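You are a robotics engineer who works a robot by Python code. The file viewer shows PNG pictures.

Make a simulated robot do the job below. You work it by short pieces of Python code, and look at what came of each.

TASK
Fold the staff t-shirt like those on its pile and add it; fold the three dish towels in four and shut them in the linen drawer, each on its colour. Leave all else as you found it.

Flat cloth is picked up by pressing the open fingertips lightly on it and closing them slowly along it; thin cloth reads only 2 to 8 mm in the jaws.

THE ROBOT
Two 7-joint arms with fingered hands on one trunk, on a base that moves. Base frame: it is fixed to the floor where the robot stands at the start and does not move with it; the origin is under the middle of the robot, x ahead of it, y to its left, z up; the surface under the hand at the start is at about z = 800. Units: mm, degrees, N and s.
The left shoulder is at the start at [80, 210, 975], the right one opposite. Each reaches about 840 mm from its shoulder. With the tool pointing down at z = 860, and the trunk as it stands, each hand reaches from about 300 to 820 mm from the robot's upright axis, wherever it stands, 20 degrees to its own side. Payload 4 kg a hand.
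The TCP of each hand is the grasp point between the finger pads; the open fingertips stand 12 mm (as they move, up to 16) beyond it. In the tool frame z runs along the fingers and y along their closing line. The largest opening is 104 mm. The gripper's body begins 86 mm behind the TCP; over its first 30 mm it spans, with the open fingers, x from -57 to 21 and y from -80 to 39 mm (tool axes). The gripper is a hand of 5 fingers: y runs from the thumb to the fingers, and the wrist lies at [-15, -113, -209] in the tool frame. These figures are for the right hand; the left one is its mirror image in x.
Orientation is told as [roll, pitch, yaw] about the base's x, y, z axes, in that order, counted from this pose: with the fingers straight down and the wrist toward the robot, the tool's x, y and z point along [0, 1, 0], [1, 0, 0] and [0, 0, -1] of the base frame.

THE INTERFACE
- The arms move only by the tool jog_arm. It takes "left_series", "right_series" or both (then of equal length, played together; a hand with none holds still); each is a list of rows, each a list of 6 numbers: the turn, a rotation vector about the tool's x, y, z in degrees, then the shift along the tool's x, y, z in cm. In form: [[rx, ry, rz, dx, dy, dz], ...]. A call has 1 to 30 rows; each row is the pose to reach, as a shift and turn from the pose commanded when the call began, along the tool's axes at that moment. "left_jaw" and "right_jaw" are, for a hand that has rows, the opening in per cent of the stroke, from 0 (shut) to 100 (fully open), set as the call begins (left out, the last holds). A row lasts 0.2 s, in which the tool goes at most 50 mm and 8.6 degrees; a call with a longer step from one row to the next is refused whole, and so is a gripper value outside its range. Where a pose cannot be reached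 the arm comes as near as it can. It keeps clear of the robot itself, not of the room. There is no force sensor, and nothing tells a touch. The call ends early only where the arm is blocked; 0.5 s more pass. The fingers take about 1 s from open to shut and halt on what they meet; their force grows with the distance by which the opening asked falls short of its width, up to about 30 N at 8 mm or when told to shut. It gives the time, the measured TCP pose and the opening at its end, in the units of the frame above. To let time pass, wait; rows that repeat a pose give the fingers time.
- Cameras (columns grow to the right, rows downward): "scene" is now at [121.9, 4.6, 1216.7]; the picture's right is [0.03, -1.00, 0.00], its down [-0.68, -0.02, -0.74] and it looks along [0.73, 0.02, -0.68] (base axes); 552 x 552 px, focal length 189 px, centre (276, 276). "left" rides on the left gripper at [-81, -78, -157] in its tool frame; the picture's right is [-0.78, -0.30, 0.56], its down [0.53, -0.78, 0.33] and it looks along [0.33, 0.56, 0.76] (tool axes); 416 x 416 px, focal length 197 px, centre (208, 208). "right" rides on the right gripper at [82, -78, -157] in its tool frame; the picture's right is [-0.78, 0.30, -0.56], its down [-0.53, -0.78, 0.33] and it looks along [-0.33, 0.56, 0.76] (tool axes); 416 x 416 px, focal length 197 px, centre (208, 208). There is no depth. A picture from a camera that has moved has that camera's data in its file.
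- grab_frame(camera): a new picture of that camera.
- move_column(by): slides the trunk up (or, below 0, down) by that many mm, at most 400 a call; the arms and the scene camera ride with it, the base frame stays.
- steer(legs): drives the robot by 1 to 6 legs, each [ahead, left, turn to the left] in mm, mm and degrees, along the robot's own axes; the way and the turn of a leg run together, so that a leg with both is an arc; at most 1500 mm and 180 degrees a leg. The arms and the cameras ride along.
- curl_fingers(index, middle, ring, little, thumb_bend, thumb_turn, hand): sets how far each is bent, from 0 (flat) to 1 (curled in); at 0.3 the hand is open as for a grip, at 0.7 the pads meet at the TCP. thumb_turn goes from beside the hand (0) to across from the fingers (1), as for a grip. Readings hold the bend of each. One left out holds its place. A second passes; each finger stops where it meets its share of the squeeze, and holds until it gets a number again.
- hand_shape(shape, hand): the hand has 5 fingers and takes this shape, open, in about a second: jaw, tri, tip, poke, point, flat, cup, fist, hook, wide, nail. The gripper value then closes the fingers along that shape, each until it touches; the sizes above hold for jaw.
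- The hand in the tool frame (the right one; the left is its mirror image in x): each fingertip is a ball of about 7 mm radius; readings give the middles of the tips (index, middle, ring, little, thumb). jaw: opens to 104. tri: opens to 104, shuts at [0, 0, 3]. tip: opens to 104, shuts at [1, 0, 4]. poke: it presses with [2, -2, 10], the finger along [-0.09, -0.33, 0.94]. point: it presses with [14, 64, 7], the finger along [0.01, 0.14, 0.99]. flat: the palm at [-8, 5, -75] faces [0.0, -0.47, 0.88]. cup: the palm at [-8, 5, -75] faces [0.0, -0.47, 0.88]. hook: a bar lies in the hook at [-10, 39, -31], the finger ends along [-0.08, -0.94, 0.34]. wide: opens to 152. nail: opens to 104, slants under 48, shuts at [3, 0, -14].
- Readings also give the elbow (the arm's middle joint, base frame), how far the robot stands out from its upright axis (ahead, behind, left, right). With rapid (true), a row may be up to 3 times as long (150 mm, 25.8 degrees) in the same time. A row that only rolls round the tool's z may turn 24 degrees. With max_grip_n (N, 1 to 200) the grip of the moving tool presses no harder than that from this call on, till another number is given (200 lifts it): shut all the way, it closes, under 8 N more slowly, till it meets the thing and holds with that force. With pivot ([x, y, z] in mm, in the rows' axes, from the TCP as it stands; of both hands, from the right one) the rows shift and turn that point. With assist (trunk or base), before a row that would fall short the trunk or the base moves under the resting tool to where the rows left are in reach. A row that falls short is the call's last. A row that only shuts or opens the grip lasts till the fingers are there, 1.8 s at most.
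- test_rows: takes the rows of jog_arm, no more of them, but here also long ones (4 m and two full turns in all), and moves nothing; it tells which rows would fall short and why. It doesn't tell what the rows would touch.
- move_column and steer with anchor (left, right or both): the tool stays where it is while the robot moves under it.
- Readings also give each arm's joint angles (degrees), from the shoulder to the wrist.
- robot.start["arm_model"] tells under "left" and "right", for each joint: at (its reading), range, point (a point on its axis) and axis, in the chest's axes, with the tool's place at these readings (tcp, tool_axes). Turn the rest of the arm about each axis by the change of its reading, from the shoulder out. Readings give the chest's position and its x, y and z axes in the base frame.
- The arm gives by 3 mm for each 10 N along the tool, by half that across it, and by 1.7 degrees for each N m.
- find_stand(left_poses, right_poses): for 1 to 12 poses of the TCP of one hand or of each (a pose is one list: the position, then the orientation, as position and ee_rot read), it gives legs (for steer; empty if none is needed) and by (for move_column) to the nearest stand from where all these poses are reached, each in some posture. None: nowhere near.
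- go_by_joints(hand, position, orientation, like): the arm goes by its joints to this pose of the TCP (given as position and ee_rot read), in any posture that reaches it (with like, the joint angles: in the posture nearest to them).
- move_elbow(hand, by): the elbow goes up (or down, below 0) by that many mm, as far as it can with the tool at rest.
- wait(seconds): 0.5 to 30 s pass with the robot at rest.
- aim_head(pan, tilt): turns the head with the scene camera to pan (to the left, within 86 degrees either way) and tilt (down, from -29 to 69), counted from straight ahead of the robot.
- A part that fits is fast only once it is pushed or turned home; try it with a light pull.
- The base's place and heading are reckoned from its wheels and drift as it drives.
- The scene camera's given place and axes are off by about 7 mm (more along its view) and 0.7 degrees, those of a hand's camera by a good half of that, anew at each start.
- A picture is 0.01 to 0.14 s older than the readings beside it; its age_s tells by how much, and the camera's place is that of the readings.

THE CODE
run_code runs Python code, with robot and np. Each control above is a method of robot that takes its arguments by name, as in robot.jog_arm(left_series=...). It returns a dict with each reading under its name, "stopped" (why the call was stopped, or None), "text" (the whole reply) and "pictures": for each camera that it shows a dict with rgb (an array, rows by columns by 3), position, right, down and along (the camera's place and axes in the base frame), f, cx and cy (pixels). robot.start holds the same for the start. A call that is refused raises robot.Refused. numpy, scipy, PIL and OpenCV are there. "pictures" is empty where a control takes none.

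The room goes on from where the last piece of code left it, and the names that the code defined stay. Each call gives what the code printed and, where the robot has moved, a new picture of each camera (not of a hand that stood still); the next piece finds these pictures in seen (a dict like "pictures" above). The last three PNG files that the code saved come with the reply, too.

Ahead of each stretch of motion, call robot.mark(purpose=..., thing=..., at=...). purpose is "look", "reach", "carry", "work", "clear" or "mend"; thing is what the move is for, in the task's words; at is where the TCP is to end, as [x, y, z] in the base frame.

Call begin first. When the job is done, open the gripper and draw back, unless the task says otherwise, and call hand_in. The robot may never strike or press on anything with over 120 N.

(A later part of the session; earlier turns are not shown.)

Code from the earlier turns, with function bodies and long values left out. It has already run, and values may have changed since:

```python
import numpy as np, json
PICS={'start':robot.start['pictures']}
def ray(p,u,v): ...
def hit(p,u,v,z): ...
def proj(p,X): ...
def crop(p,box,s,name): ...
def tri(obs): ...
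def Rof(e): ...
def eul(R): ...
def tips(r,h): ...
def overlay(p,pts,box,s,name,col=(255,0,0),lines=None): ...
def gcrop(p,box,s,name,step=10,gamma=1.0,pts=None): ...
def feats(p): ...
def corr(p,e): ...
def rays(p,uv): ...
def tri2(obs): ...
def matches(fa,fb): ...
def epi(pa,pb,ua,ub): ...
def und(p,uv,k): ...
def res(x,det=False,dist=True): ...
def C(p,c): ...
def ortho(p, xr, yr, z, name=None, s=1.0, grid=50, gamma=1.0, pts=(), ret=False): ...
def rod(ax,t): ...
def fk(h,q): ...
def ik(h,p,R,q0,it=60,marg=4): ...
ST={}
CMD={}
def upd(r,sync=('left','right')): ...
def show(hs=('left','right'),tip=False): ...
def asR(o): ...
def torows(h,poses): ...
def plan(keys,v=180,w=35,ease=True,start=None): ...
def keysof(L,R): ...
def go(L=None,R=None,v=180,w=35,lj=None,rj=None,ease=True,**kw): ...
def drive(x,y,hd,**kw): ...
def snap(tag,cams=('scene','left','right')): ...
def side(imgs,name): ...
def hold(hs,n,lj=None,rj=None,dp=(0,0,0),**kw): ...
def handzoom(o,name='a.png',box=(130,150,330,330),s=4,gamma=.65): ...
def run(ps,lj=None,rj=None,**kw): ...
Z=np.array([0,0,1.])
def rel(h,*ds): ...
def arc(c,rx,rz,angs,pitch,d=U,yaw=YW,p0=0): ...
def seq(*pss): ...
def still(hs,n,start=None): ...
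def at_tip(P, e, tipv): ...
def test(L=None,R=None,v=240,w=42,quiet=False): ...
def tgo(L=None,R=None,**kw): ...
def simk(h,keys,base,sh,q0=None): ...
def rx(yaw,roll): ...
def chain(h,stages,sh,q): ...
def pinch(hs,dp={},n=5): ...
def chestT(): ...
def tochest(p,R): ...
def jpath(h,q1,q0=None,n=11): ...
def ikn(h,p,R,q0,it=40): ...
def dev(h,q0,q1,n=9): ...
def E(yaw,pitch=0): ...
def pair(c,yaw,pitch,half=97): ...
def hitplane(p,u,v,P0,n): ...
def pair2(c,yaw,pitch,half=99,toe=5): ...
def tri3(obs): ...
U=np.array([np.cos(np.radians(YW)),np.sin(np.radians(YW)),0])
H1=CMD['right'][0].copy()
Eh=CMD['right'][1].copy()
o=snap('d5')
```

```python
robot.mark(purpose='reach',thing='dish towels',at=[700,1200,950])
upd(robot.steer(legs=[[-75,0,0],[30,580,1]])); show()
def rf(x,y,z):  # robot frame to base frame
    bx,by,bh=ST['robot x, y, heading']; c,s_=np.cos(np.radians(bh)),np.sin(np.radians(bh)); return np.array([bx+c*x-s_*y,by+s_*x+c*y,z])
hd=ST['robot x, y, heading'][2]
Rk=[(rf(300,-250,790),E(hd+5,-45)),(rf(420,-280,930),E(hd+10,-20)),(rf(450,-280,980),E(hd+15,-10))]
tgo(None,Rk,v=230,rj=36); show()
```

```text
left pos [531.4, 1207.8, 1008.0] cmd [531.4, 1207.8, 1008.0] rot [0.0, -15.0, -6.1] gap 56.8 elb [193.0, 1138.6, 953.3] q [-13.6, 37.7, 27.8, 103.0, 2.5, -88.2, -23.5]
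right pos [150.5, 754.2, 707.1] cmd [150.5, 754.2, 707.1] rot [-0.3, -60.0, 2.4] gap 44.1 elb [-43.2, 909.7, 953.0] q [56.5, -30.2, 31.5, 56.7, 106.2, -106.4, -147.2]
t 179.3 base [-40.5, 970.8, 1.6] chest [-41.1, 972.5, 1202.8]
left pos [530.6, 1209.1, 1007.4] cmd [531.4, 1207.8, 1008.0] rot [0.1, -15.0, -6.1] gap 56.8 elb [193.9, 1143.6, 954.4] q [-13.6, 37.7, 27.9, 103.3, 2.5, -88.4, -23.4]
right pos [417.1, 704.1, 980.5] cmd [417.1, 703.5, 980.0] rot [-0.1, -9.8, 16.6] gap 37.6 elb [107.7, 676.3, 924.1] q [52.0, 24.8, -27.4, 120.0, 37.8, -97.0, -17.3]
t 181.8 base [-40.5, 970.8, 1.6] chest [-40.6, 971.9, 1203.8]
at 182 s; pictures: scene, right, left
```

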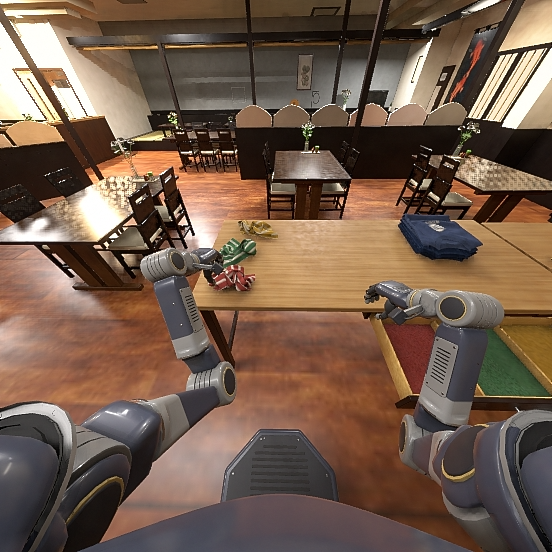

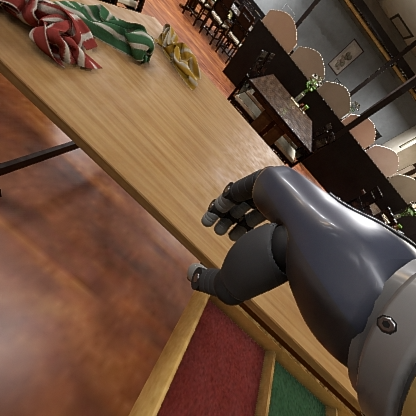

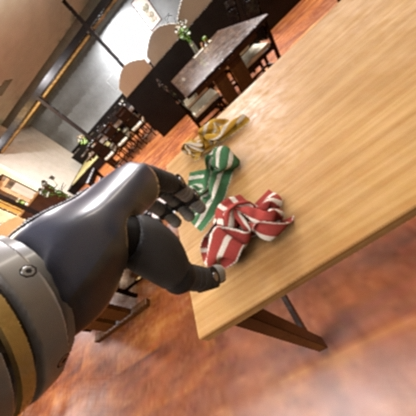

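```python
drive(270,960,2); show()
o=snap('t1')
side([ortho(o['left'],(560,900),(1060,1420),820,s=2.4,gamma=.8),ortho(o['scene'],(560,900),(1060,1420),820,s=2.4,gamma=.8)],'a.png')
gcrop(o['left'],(150,200,400,416),5,'b.png',gamma=.8)
```

```text
left pos [841.6, 1188.8, 1007.8] cmd [841.6, 1188.8, 1007.8] rot [0.1, -15.3, -6.7] gap 56.8 elb [507.0, 1122.4, 956.5] q [-13.6, 37.7, 27.9, 103.5, 2.5, -88.5, -23.4]
right pos [723.1, 683.7, 981.7] cmd [723.1, 683.7, 981.7] rot [-0.1, -10.0, 16.1] gap 37.6 elb [412.5, 656.9, 925.7] q [52.2, 24.6, -27.2, 120.3, 38.0, -97.1, -17.4]
t 184.2 base [268.7, 960.5, 1.5] chest [269.2, 957.6, 1203.2]
at 184 s; pictures: scene, right, left, a.png, b.png
```

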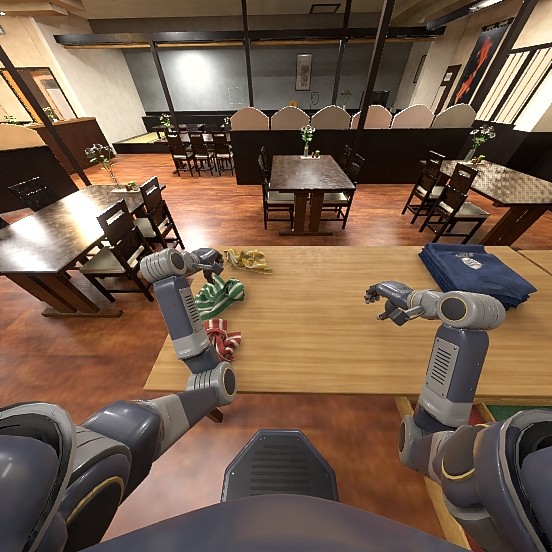

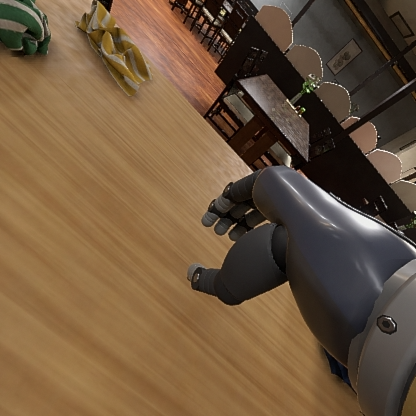

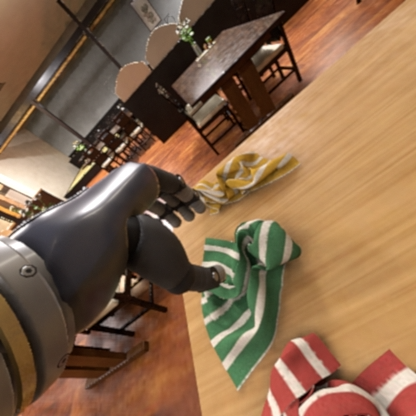

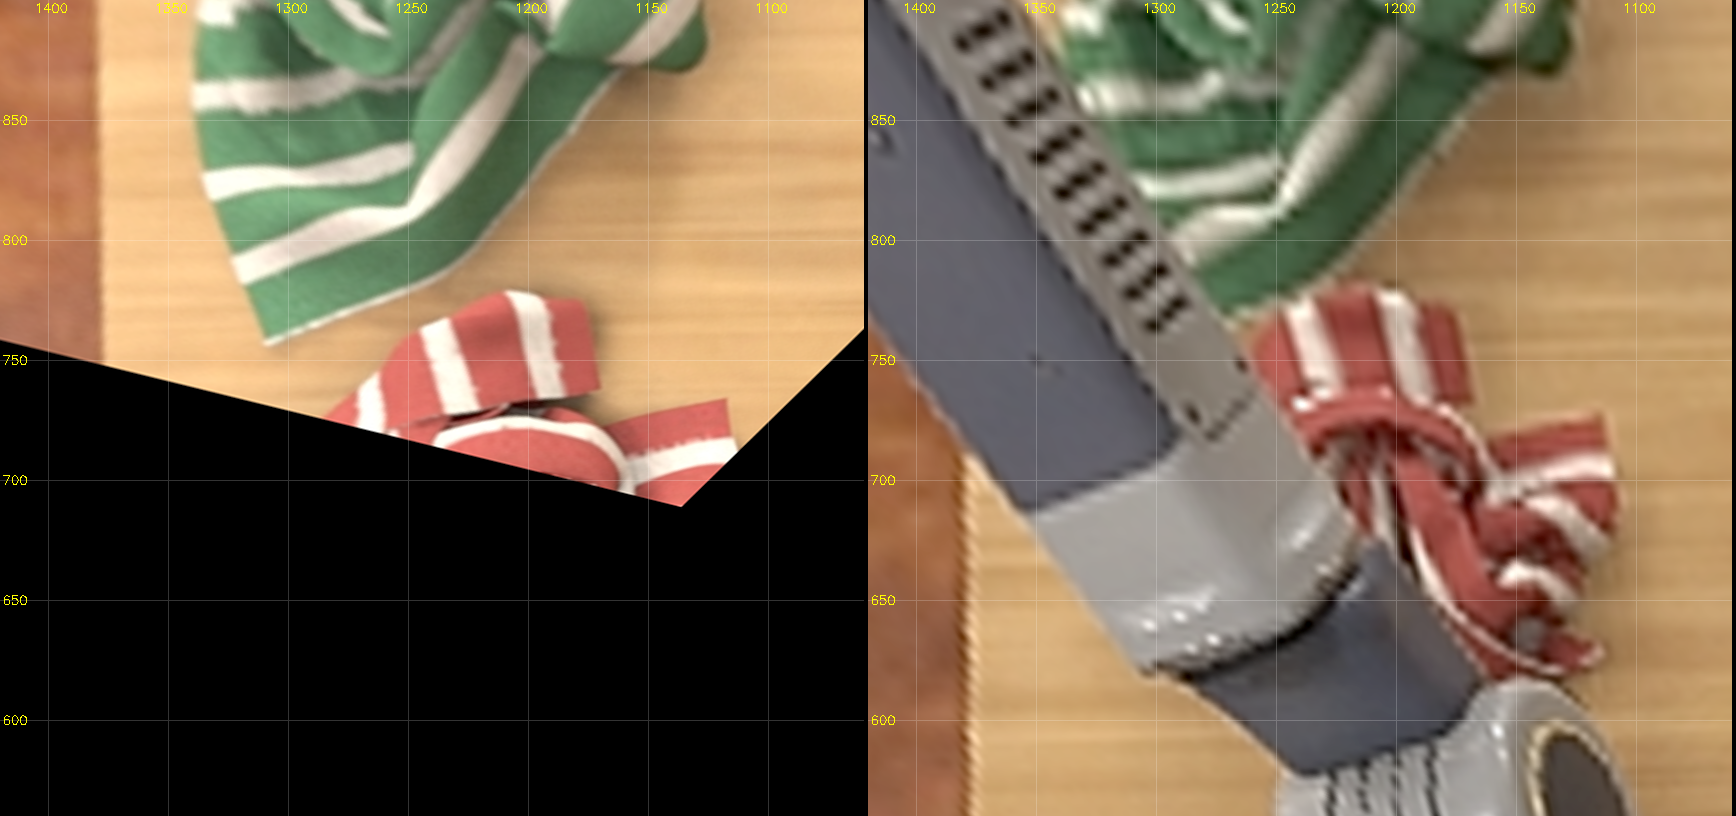

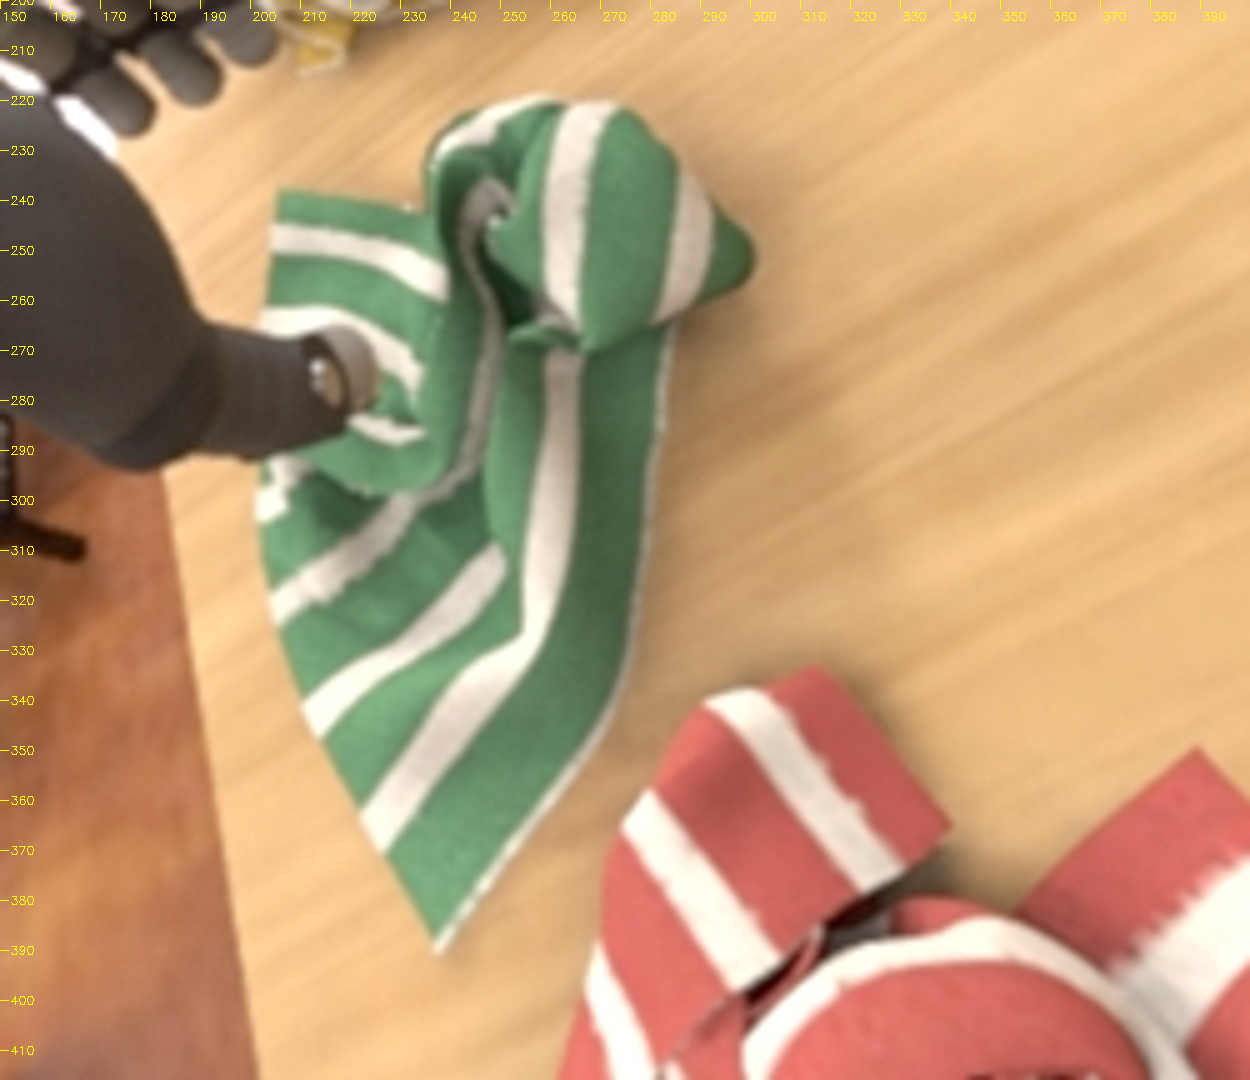

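```python
gcrop(o['scene'],(190,240,290,370),9,'a.png',gamma=.8)
def back(p,P,z): return tuple(proj(p,[P[0],P[1],z]))
print('c1',tri3([(o['left'],340.6,365),(o['scene'],*back(o['scene'],(733,1168),820))]))
print('c2',tri3([(o['left'],389.5,349.4),(o['scene'],*back(o['scene'],(727,1113),820))]))
for z in (802,810,820): print(z,hit(o['left'],340.6,365,z).round(),hit(o['left'],389.5,349.4,z).round(),hit(o['left'],237.5,390.6,z).round(),hit(o['left'],205.5,238,z).round())
gcrop(PICS['s21']['scene'],(180,205,300,275),10,'b.png',gamma=.8)
```

```text
c1 (array([ 739. , 1171.4,  809.3]), [[-0.0, 0.0], [0.0, 0.0]])
c2 (array([ 735.2, 1116.8,  804.9]), [[0.1, -0.2], [-0.1, 0.0]])
802 [ 740. 1173.  802.] [ 735. 1117.  802.] [ 759. 1320.  802.] [1048. 1295.  802.]
810 [ 739. 1171.  810.] [ 735. 1117.  810.] [ 758. 1315.  810.] [1040. 1291.  810.]
820 [ 738. 1170.  820.] [ 734. 1117.  820.] [ 756. 1309.  820.] [1030. 1286.  820.]
at 184 s; pictures: a.png, b.png
```

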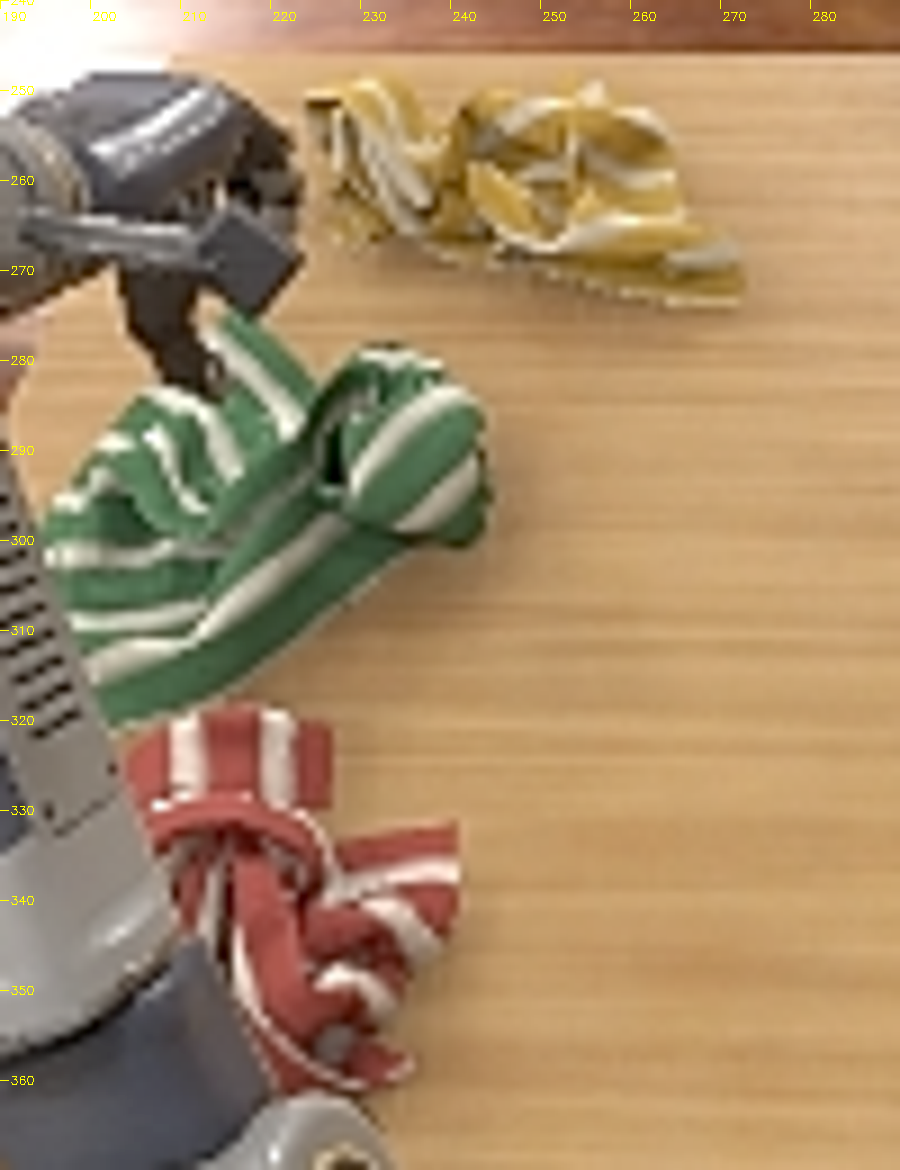

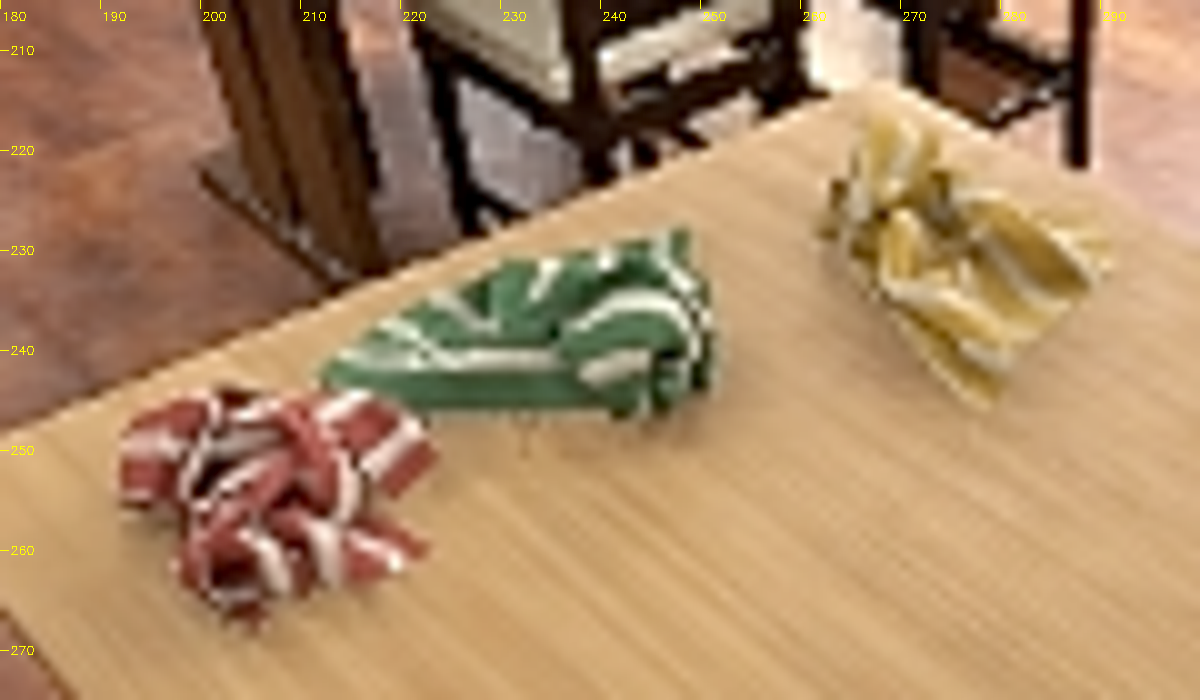

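```python
robot.mark(purpose='reach',thing='red dish towel, corner',at=[754,1202,813])
tgo([([790,1195,950],E(35,-8)),([754,1202,885],E(70))],None,v=160,w=42,lj=33); show(('left',))
o=snap('t2')
side([ortho(o['left'],(580,860),(1060,1360),815,s=2.8,gamma=.8,pts=tips(ST,'left'))],'a.png')
gcrop(o['left'],(130,130,416,416),3.5,'b.png',gamma=.8)
```

```text
left pos [755.0, 1203.2, 888.0] cmd [754.0, 1202.0, 885.0] rot [0.1, 0.0, 70.0] gap 33.0 elb [450.2, 1093.7, 932.6] q [-33.4, 29.1, 28.5, 94.3, -50.5, -101.9, 56.3]
t 186.9 base [268.9, 960.6, 1.5] chest [268.8, 957.9, 1202.1]
at 187 s; pictures: scene, left, a.png, b.png
```

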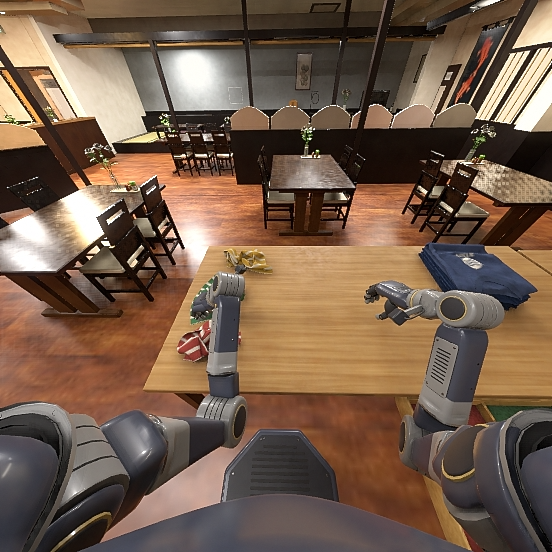

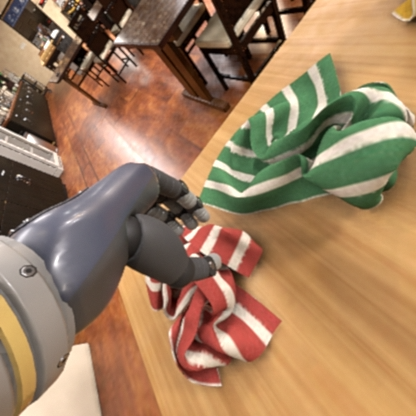

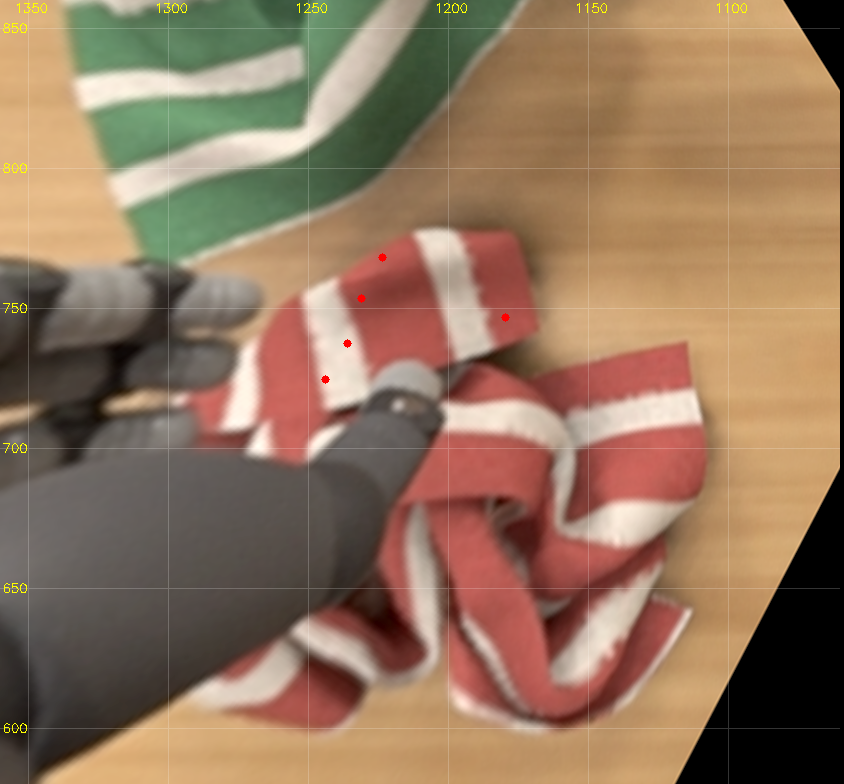

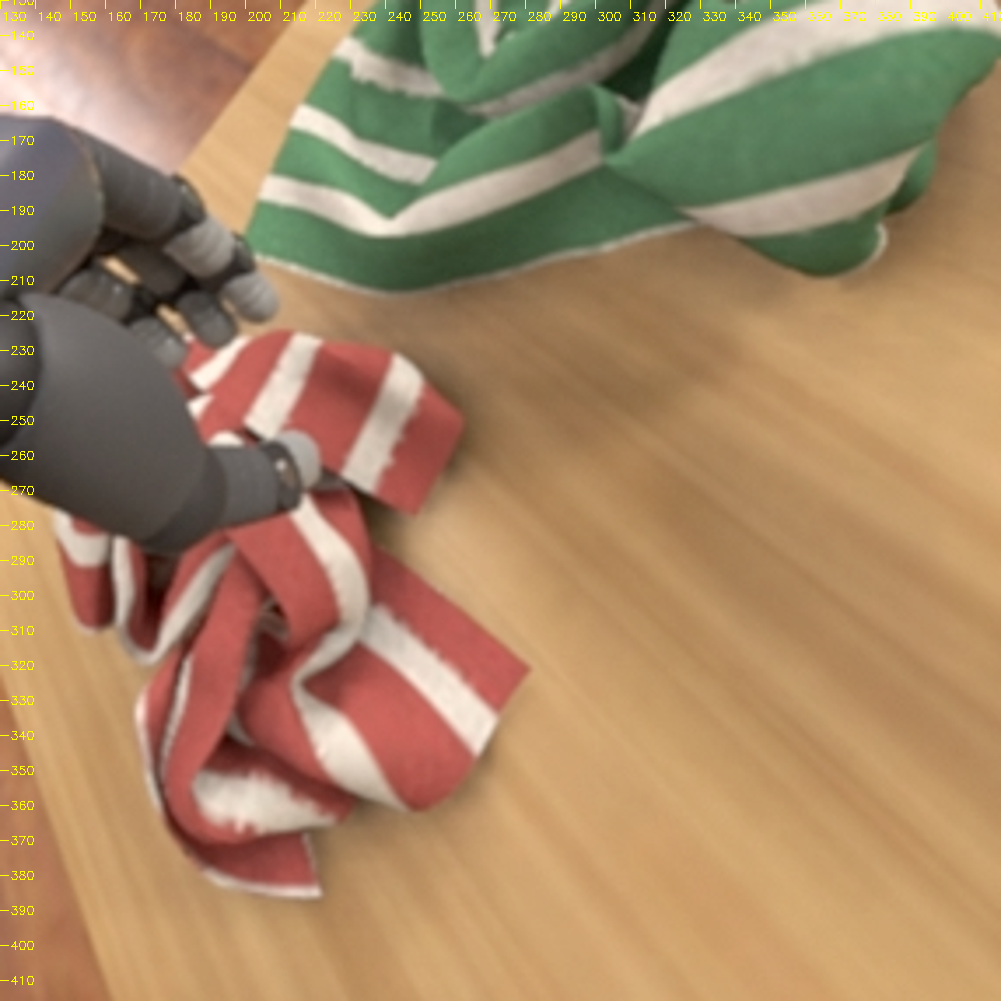

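```python
def grab(keys,jaw,lift=(0,0,40),zs=812,v=100,dp={},n=6):
    # keys: {hand:(xy,orientation)}; down, pinch, firm up and lift
    hs=tuple(keys); kw={('lj' if h=='left' else 'rj'):jaw for h in hs}
    ks={h:[([k[0][0],k[0][1],zs+22],k[1]),([k[0][0],k[0][1],zs],k[1])] for h,k in keys.items()}
    tgo(ks.get('left'),ks.get('right'),v=[v,45],**kw)
    for h in hs: print(h,'down',ST[h+'_position'])
    pinch(hs,dp,n=n)
    for h in hs: print(h,'shut',ST[h+'_position'],ST[h+'_fingertips'][0],ST[h+'_fingertips'][1],ST[h+'_fingertips'][4])
    lf=lift if isinstance(lift,dict) else {h:lift for h in hs}
    ks={h:rel(h,6*Z,lf[h]) for h in hs}; kw={k:0 for k in kw}
    go(ks.get('left'),ks.get('right'),v=[25,110],max_grip_n=30,**kw)
    for h in hs: print(h,'up',ST[h+'_position'],ST[h+'_fingertips'][0],ST[h+'_fingertips'][1],ST[h+'_fingertips'][4])
grab({'left':((750,1198),E(75))},30,lift=(10,40,100))
o=snap('t3'); gcrop(o['left'],(130,130,416,416),3.5,'b.png',gamma=.8); gcrop(o['scene'],(160,270,280,390),8,'a.png',gamma=.8)
```

```text
left down [750.8, 1197.5, 815.0]
left shut [750.8, 1199.2, 816.2] [-7.3, 4.4, 3.4] [10.7, 2.0, 3.3] [-0.1, -9.8, 4.0]
left up [761.9, 1239.8, 910.9] [-7.7, 6.8, 5.1] [12.1, 1.0, 2.7] [-0.8, -0.3, 2.7]
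at 192 s; pictures: scene, left, b.png, a.png
```

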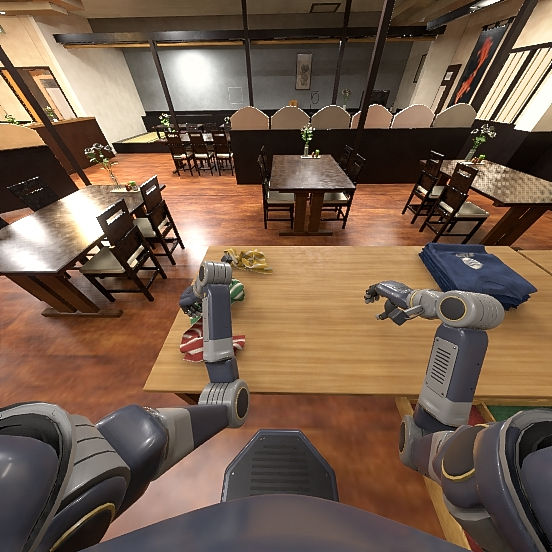

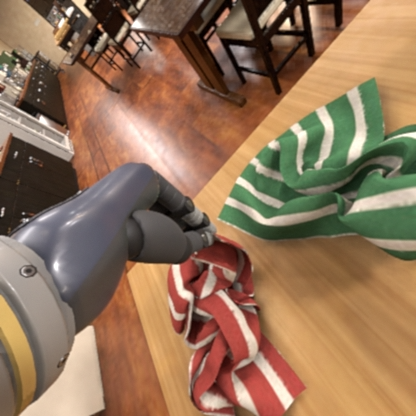

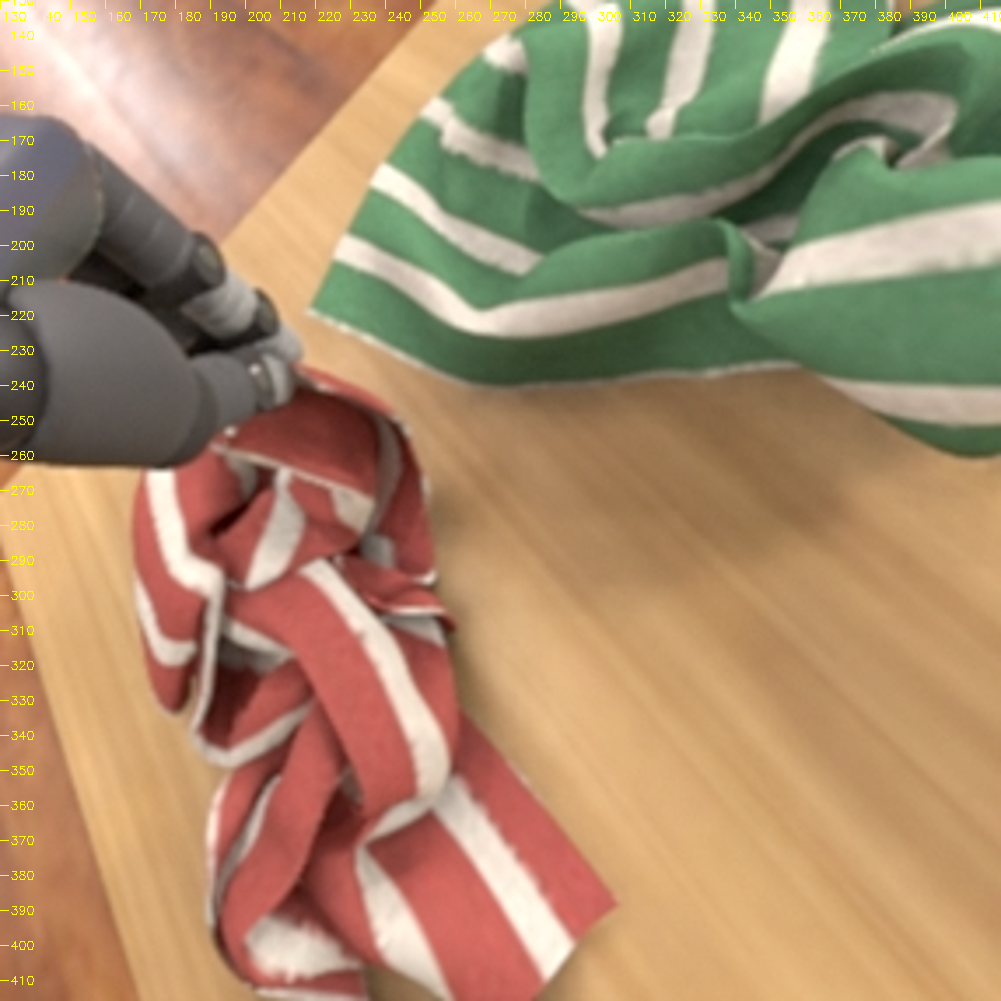

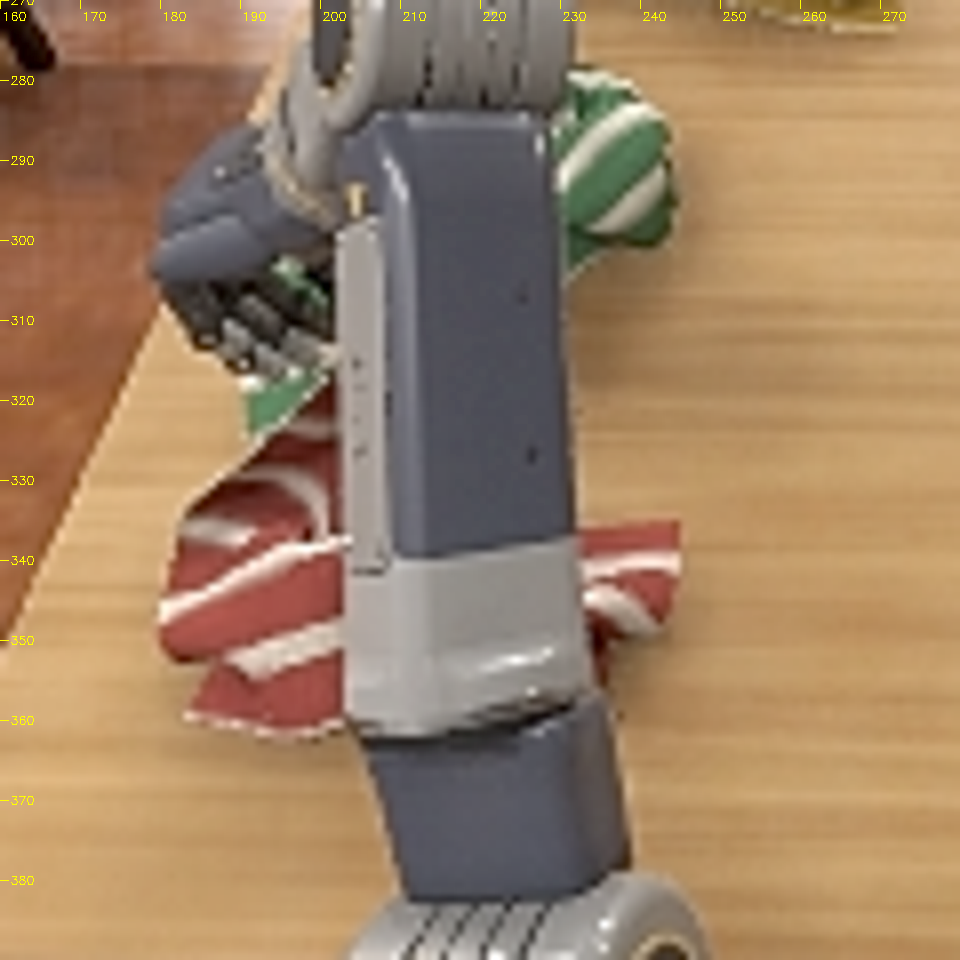

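```python
print(hit(o['left'],303.5,388.5,804).round())
robot.mark(purpose='reach',thing='red dish towel, second corner',at=[700,1120,813])
Lk=[([765,1255,920],E(35)),([765,1265,925],E(-20))]
Rk=[([700,930,940],E(60,-5)),([697,1118,880],E(100))]
tgo(Lk,Rk,v=200,w=42,rj=32); show()
o=snap('t4')
side([ortho(o['right'],(560,840),(1020,1320),806,s=2.8,gamma=.7,pts=tips(ST,'right')),ortho(o['left'],(560,840),(1020,1320),806,s=2.8,gamma=.8,pts=tips(ST,'right'))],'a.png')
```

```text
[ 718. 1097.  804.]
left pos [767.2, 1265.9, 923.8] cmd [765.0, 1265.0, 925.0] rot [-0.2, 0.0, -19.8] gap 0.0 elb [494.6, 1151.9, 946.6] q [-1.8, 33.7, 34.1, 99.1, 10.8, -103.9, -47.6]
right pos [698.8, 1118.6, 881.6] cmd [697.0, 1118.0, 880.0] rot [-0.1, 0.0, 99.9] gap 33.1 elb [571.4, 768.4, 1001.2] q [-7.7, 50.0, -47.8, 69.3, 61.7, -78.1, -44.8]
t 196.0 base [268.8, 960.6, 1.5] chest [268.8, 957.7, 1203.6]
at 196 s; pictures: scene, right, left, a.png
```

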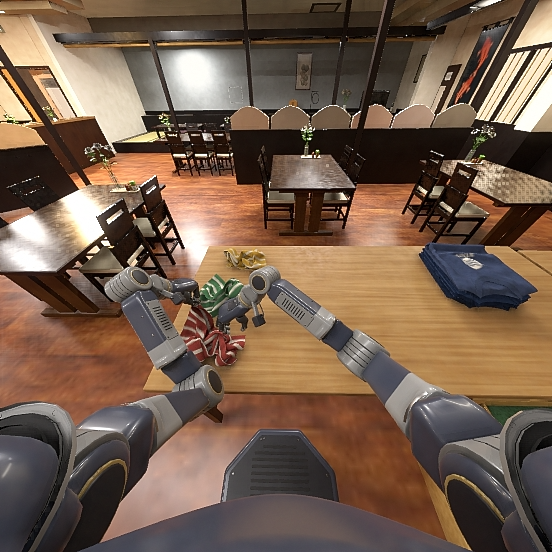

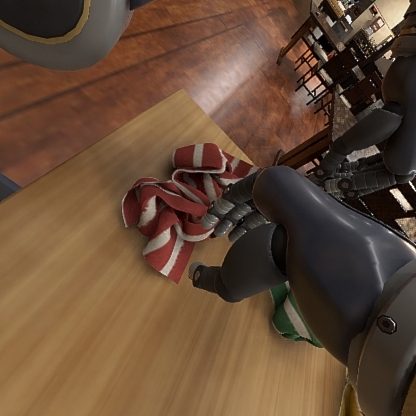

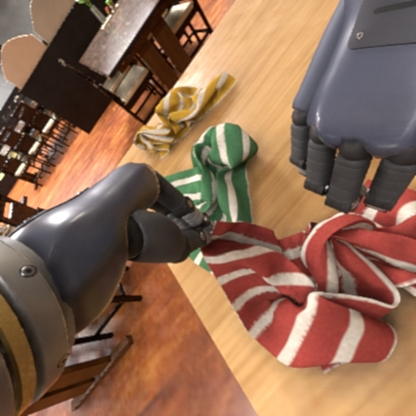

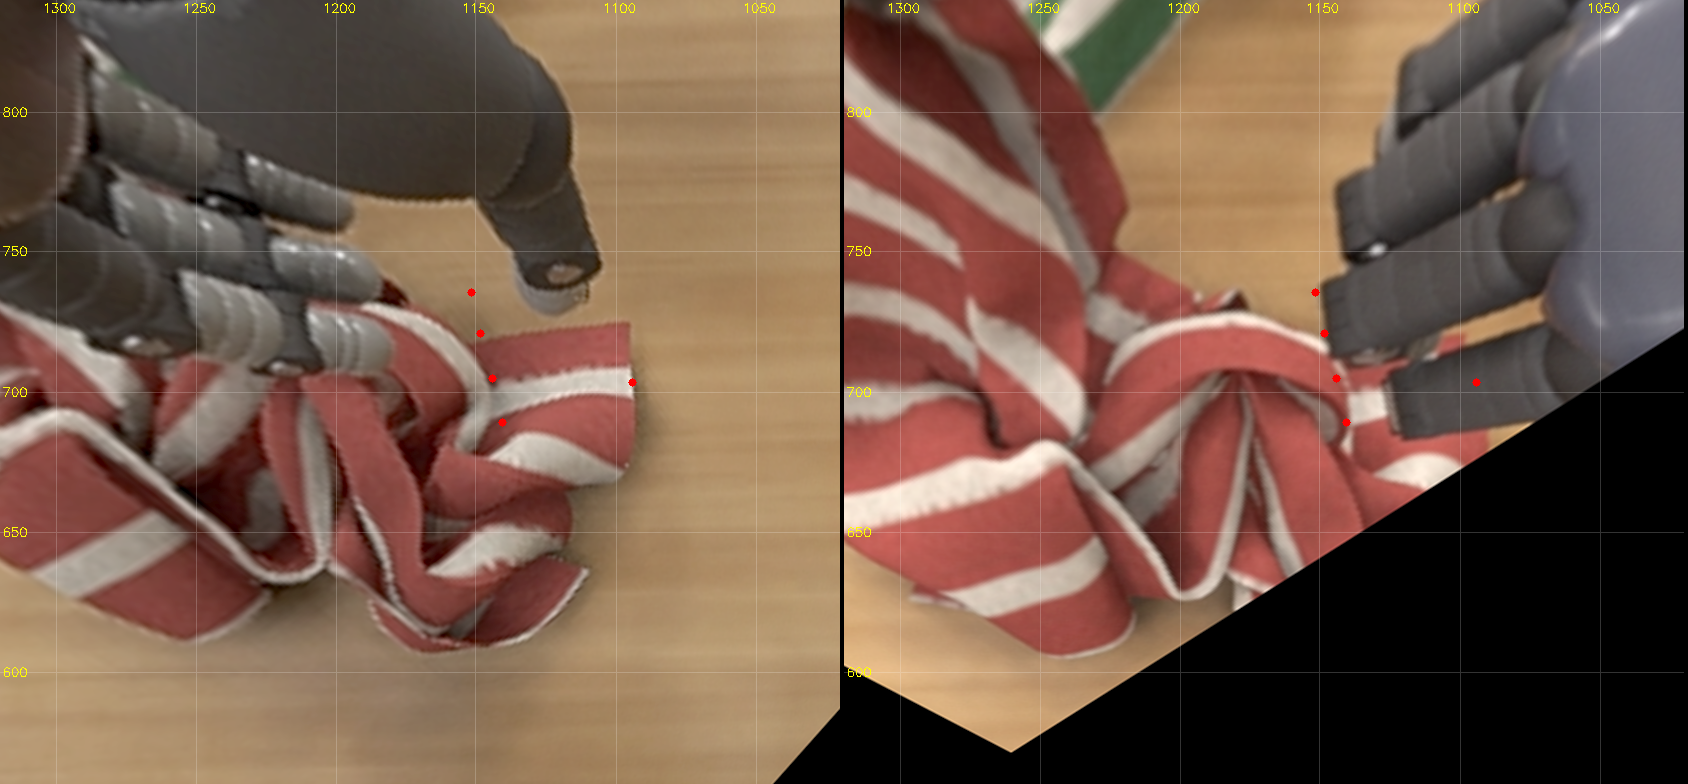

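```python
grab({'right':((703,1122),E(100))},25,lift=(0,-70,80))
o=snap('t5'); gcrop(o['right'],(60,130,300,330),4,'b.png',gamma=.7); gcrop(o['scene'],(170,270,300,390),8,'a.png',gamma=.8)
```

```text
right down [704.3, 1121.4, 812.9]
right shut [705.7, 1122.2, 812.6] [6.2, 2.9, 3.8] [-12.0, 0.4, 4.8] [0.1, -7.5, 3.2]
right up [704.0, 1051.9, 890.5] [6.1, 5.3, 4.8] [-12.0, 2.0, 3.6] [-1.8, 1.8, 0.6]
at 202 s; pictures: scene, right, b.png, a.png
```

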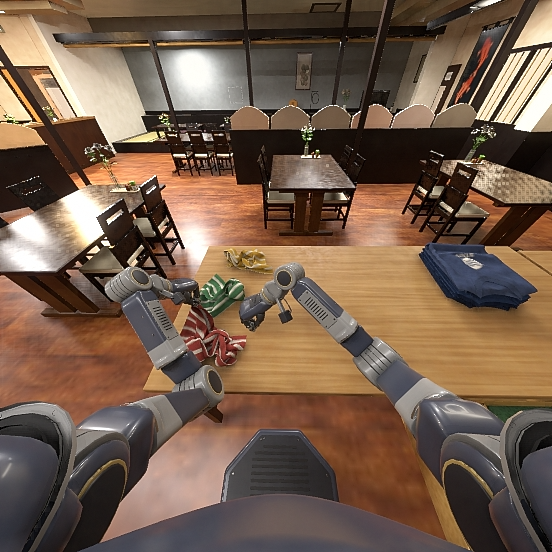

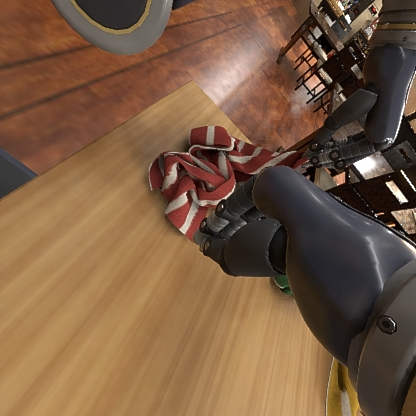

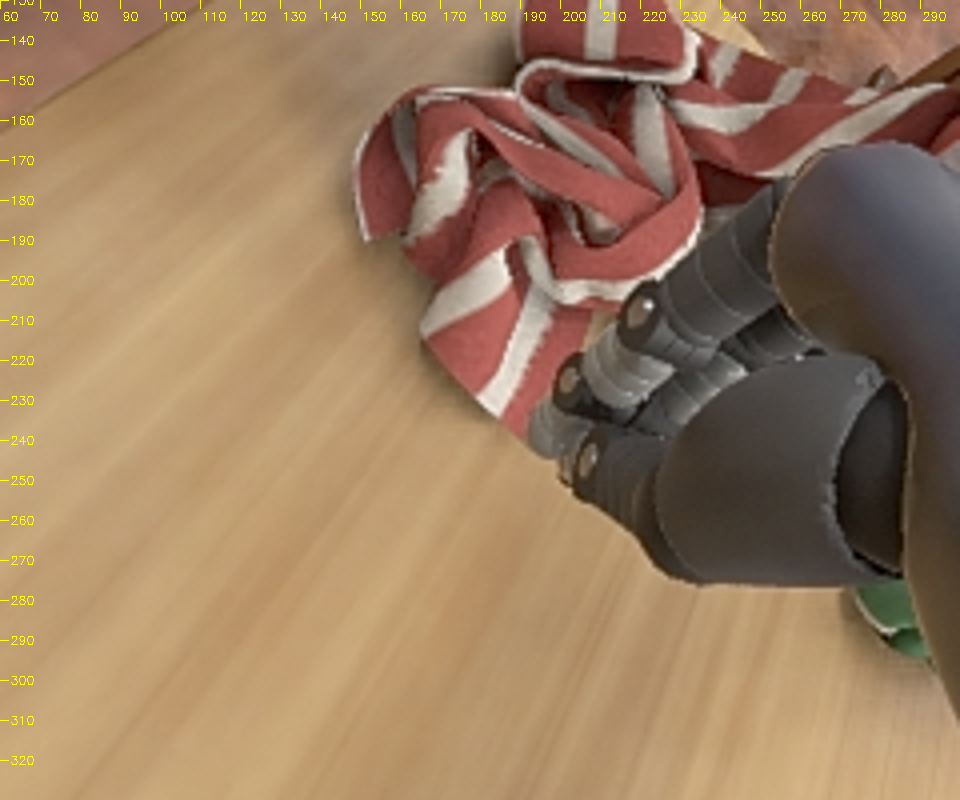

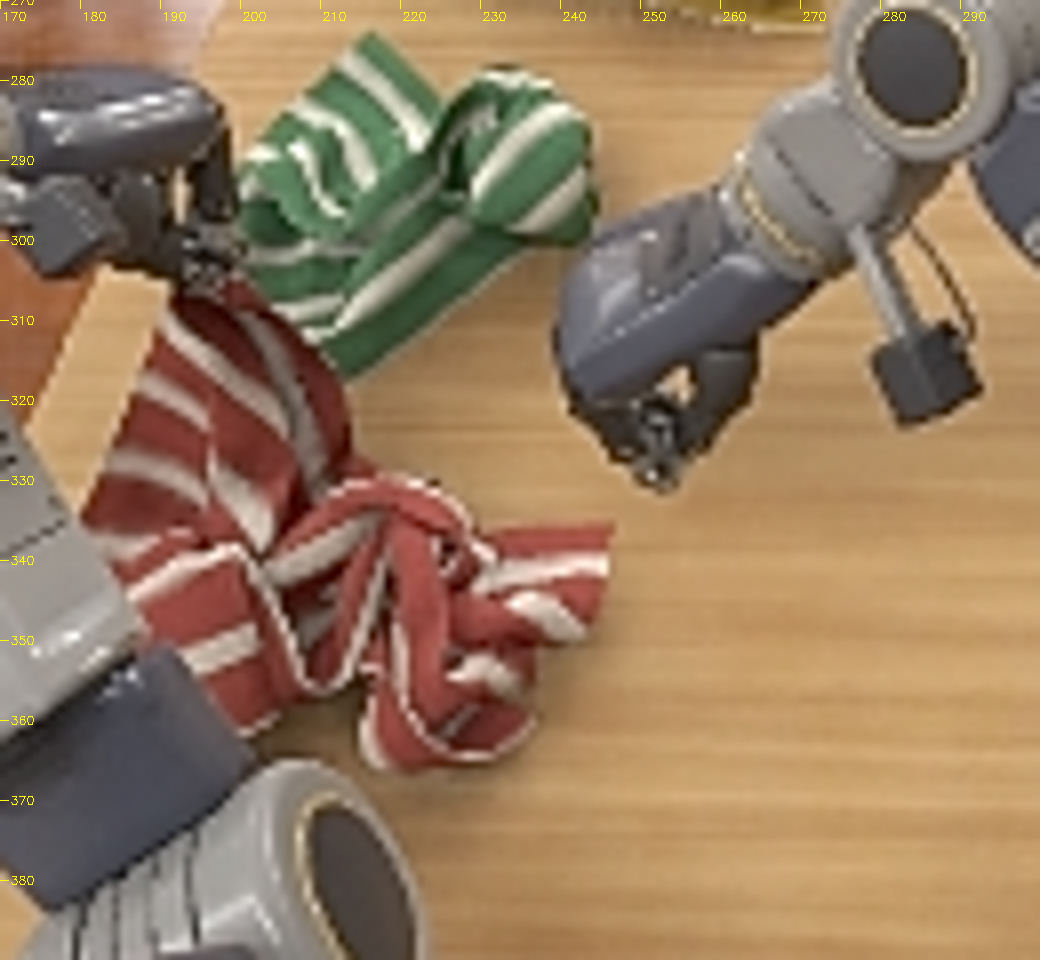

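```python
side([ortho(o['right'],(620,780),(1050,1210),808,s=4.5,grid=20,gamma=.7),ortho(o['scene'],(620,780),(1050,1210),808,s=4.5,grid=20,gamma=.8)],'a.png')
```

```text
at 202 s; pictures: a.png
```

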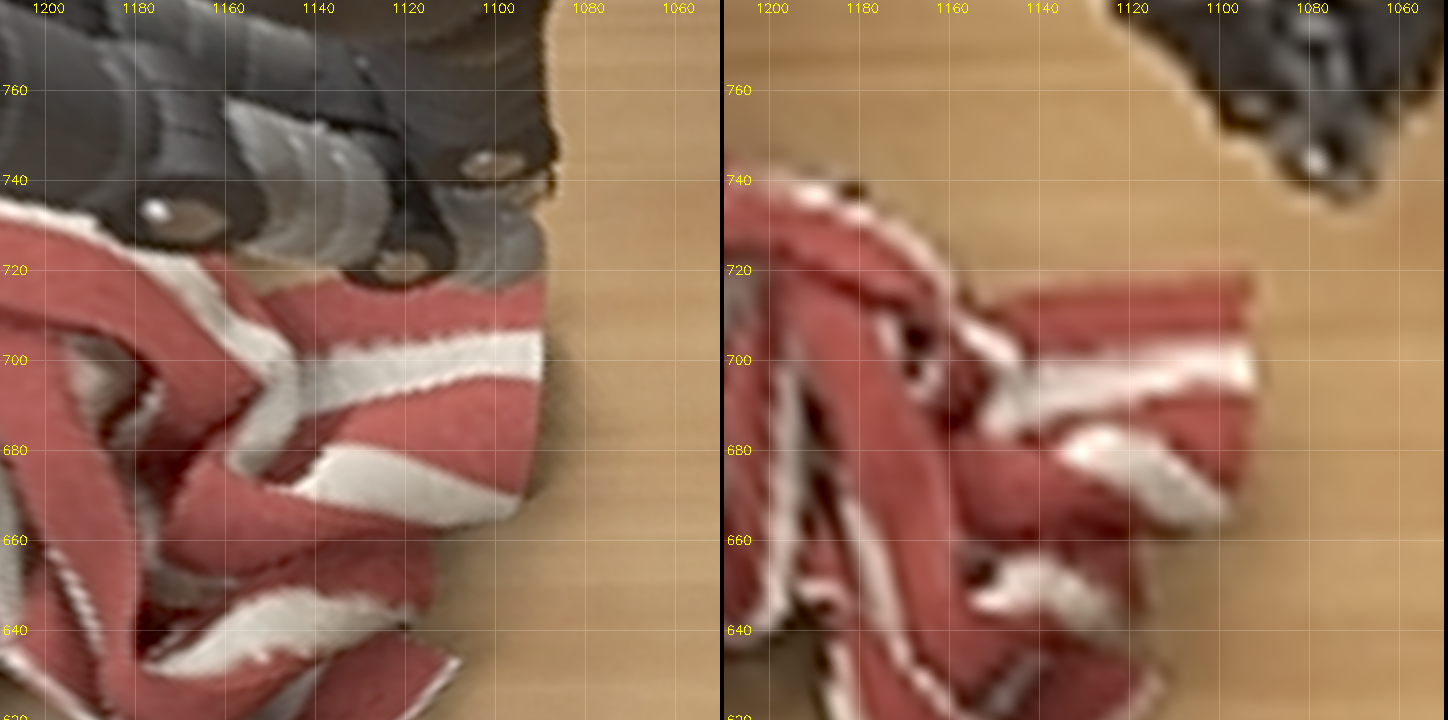

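```python
robot.mark(purpose='mend',thing='red dish towel, second corner',at=[701,1121,811])
tgo(None,[([701,1116,860],E(100))],v=120,rj=31)
grab({'right':((700,1121),E(100,-1))},31,lift=(0,-70,80),zs=810)
o=snap('t6'); gcrop(o['right'],(60,130,300,330),4,'b.png',gamma=.7)
```

```text
right down [701.4, 1122.5, 813.9]
right shut [701.9, 1122.9, 814.4] [5.8, 3.3, 3.9] [-12.2, 3.5, 5.8] [-1.1, -9.7, 3.7]
right up [703.5, 1051.6, 891.2] [5.8, 3.3, 3.9] [-11.0, 1.2, 5.0] [0.0, -6.4, 3.3]
at 208 s; pictures: scene, b.png
```

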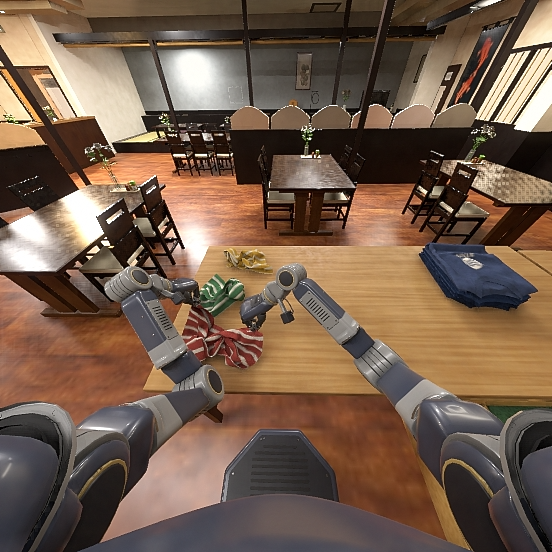

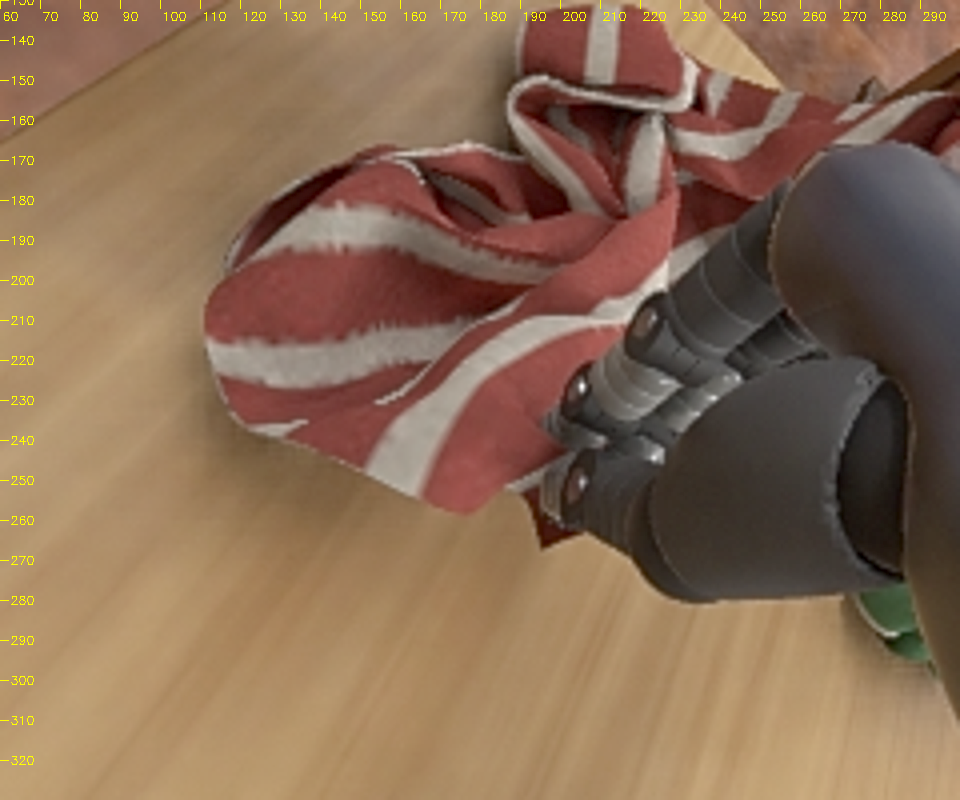

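```python
robot.mark(purpose='work',thing='red dish towel, lift and spread',at=[760,960,1130])
Lk=[([755,1220,1020],E(-20,-15)),([760,1125,1130],E(-20,-35))]
Rk=[([725,930,1010],E(85,-10)),([760,795,1130],Rof([0,-30,0])@E(70))]
tgo(Lk,Rk,v=170,w=35); show()
o=snap('t7'); gcrop(o['scene'],(170,220,390,400),5.5,'a.png',gamma=.75)
```

```text
27 rows: right hand would fall short: row 16, 17, 18, 19, 20, 21, 22, 23, 24, 25, 26, 27 (row 16: joint 5, 6 at its end (1 is at the shoulder); short by 10.0 mm and 7.0 degrees; another posture of the arm reaches the last pose; with assist the robot looks for a place from which the rows are in reach)
Traceback (most recent call last):
  File "code78", line 5, in <module>
    tgo(Lk,Rk,v=170,w=35); show()
    ~~~^^^^^^^^^^^^^^^^^^
  File "code26", line 10, in tgo
    if not test(L,R,quiet=True): raise RuntimeError('not in reach, nothing moved')
                                 ^^^^^^^^^^^^^^^^^^^^^^^^^^^^^^^^^^^^^^^^^^^^^^^^^
RuntimeError: not in reach, nothing moved
at 208 s; pictures: scene
```

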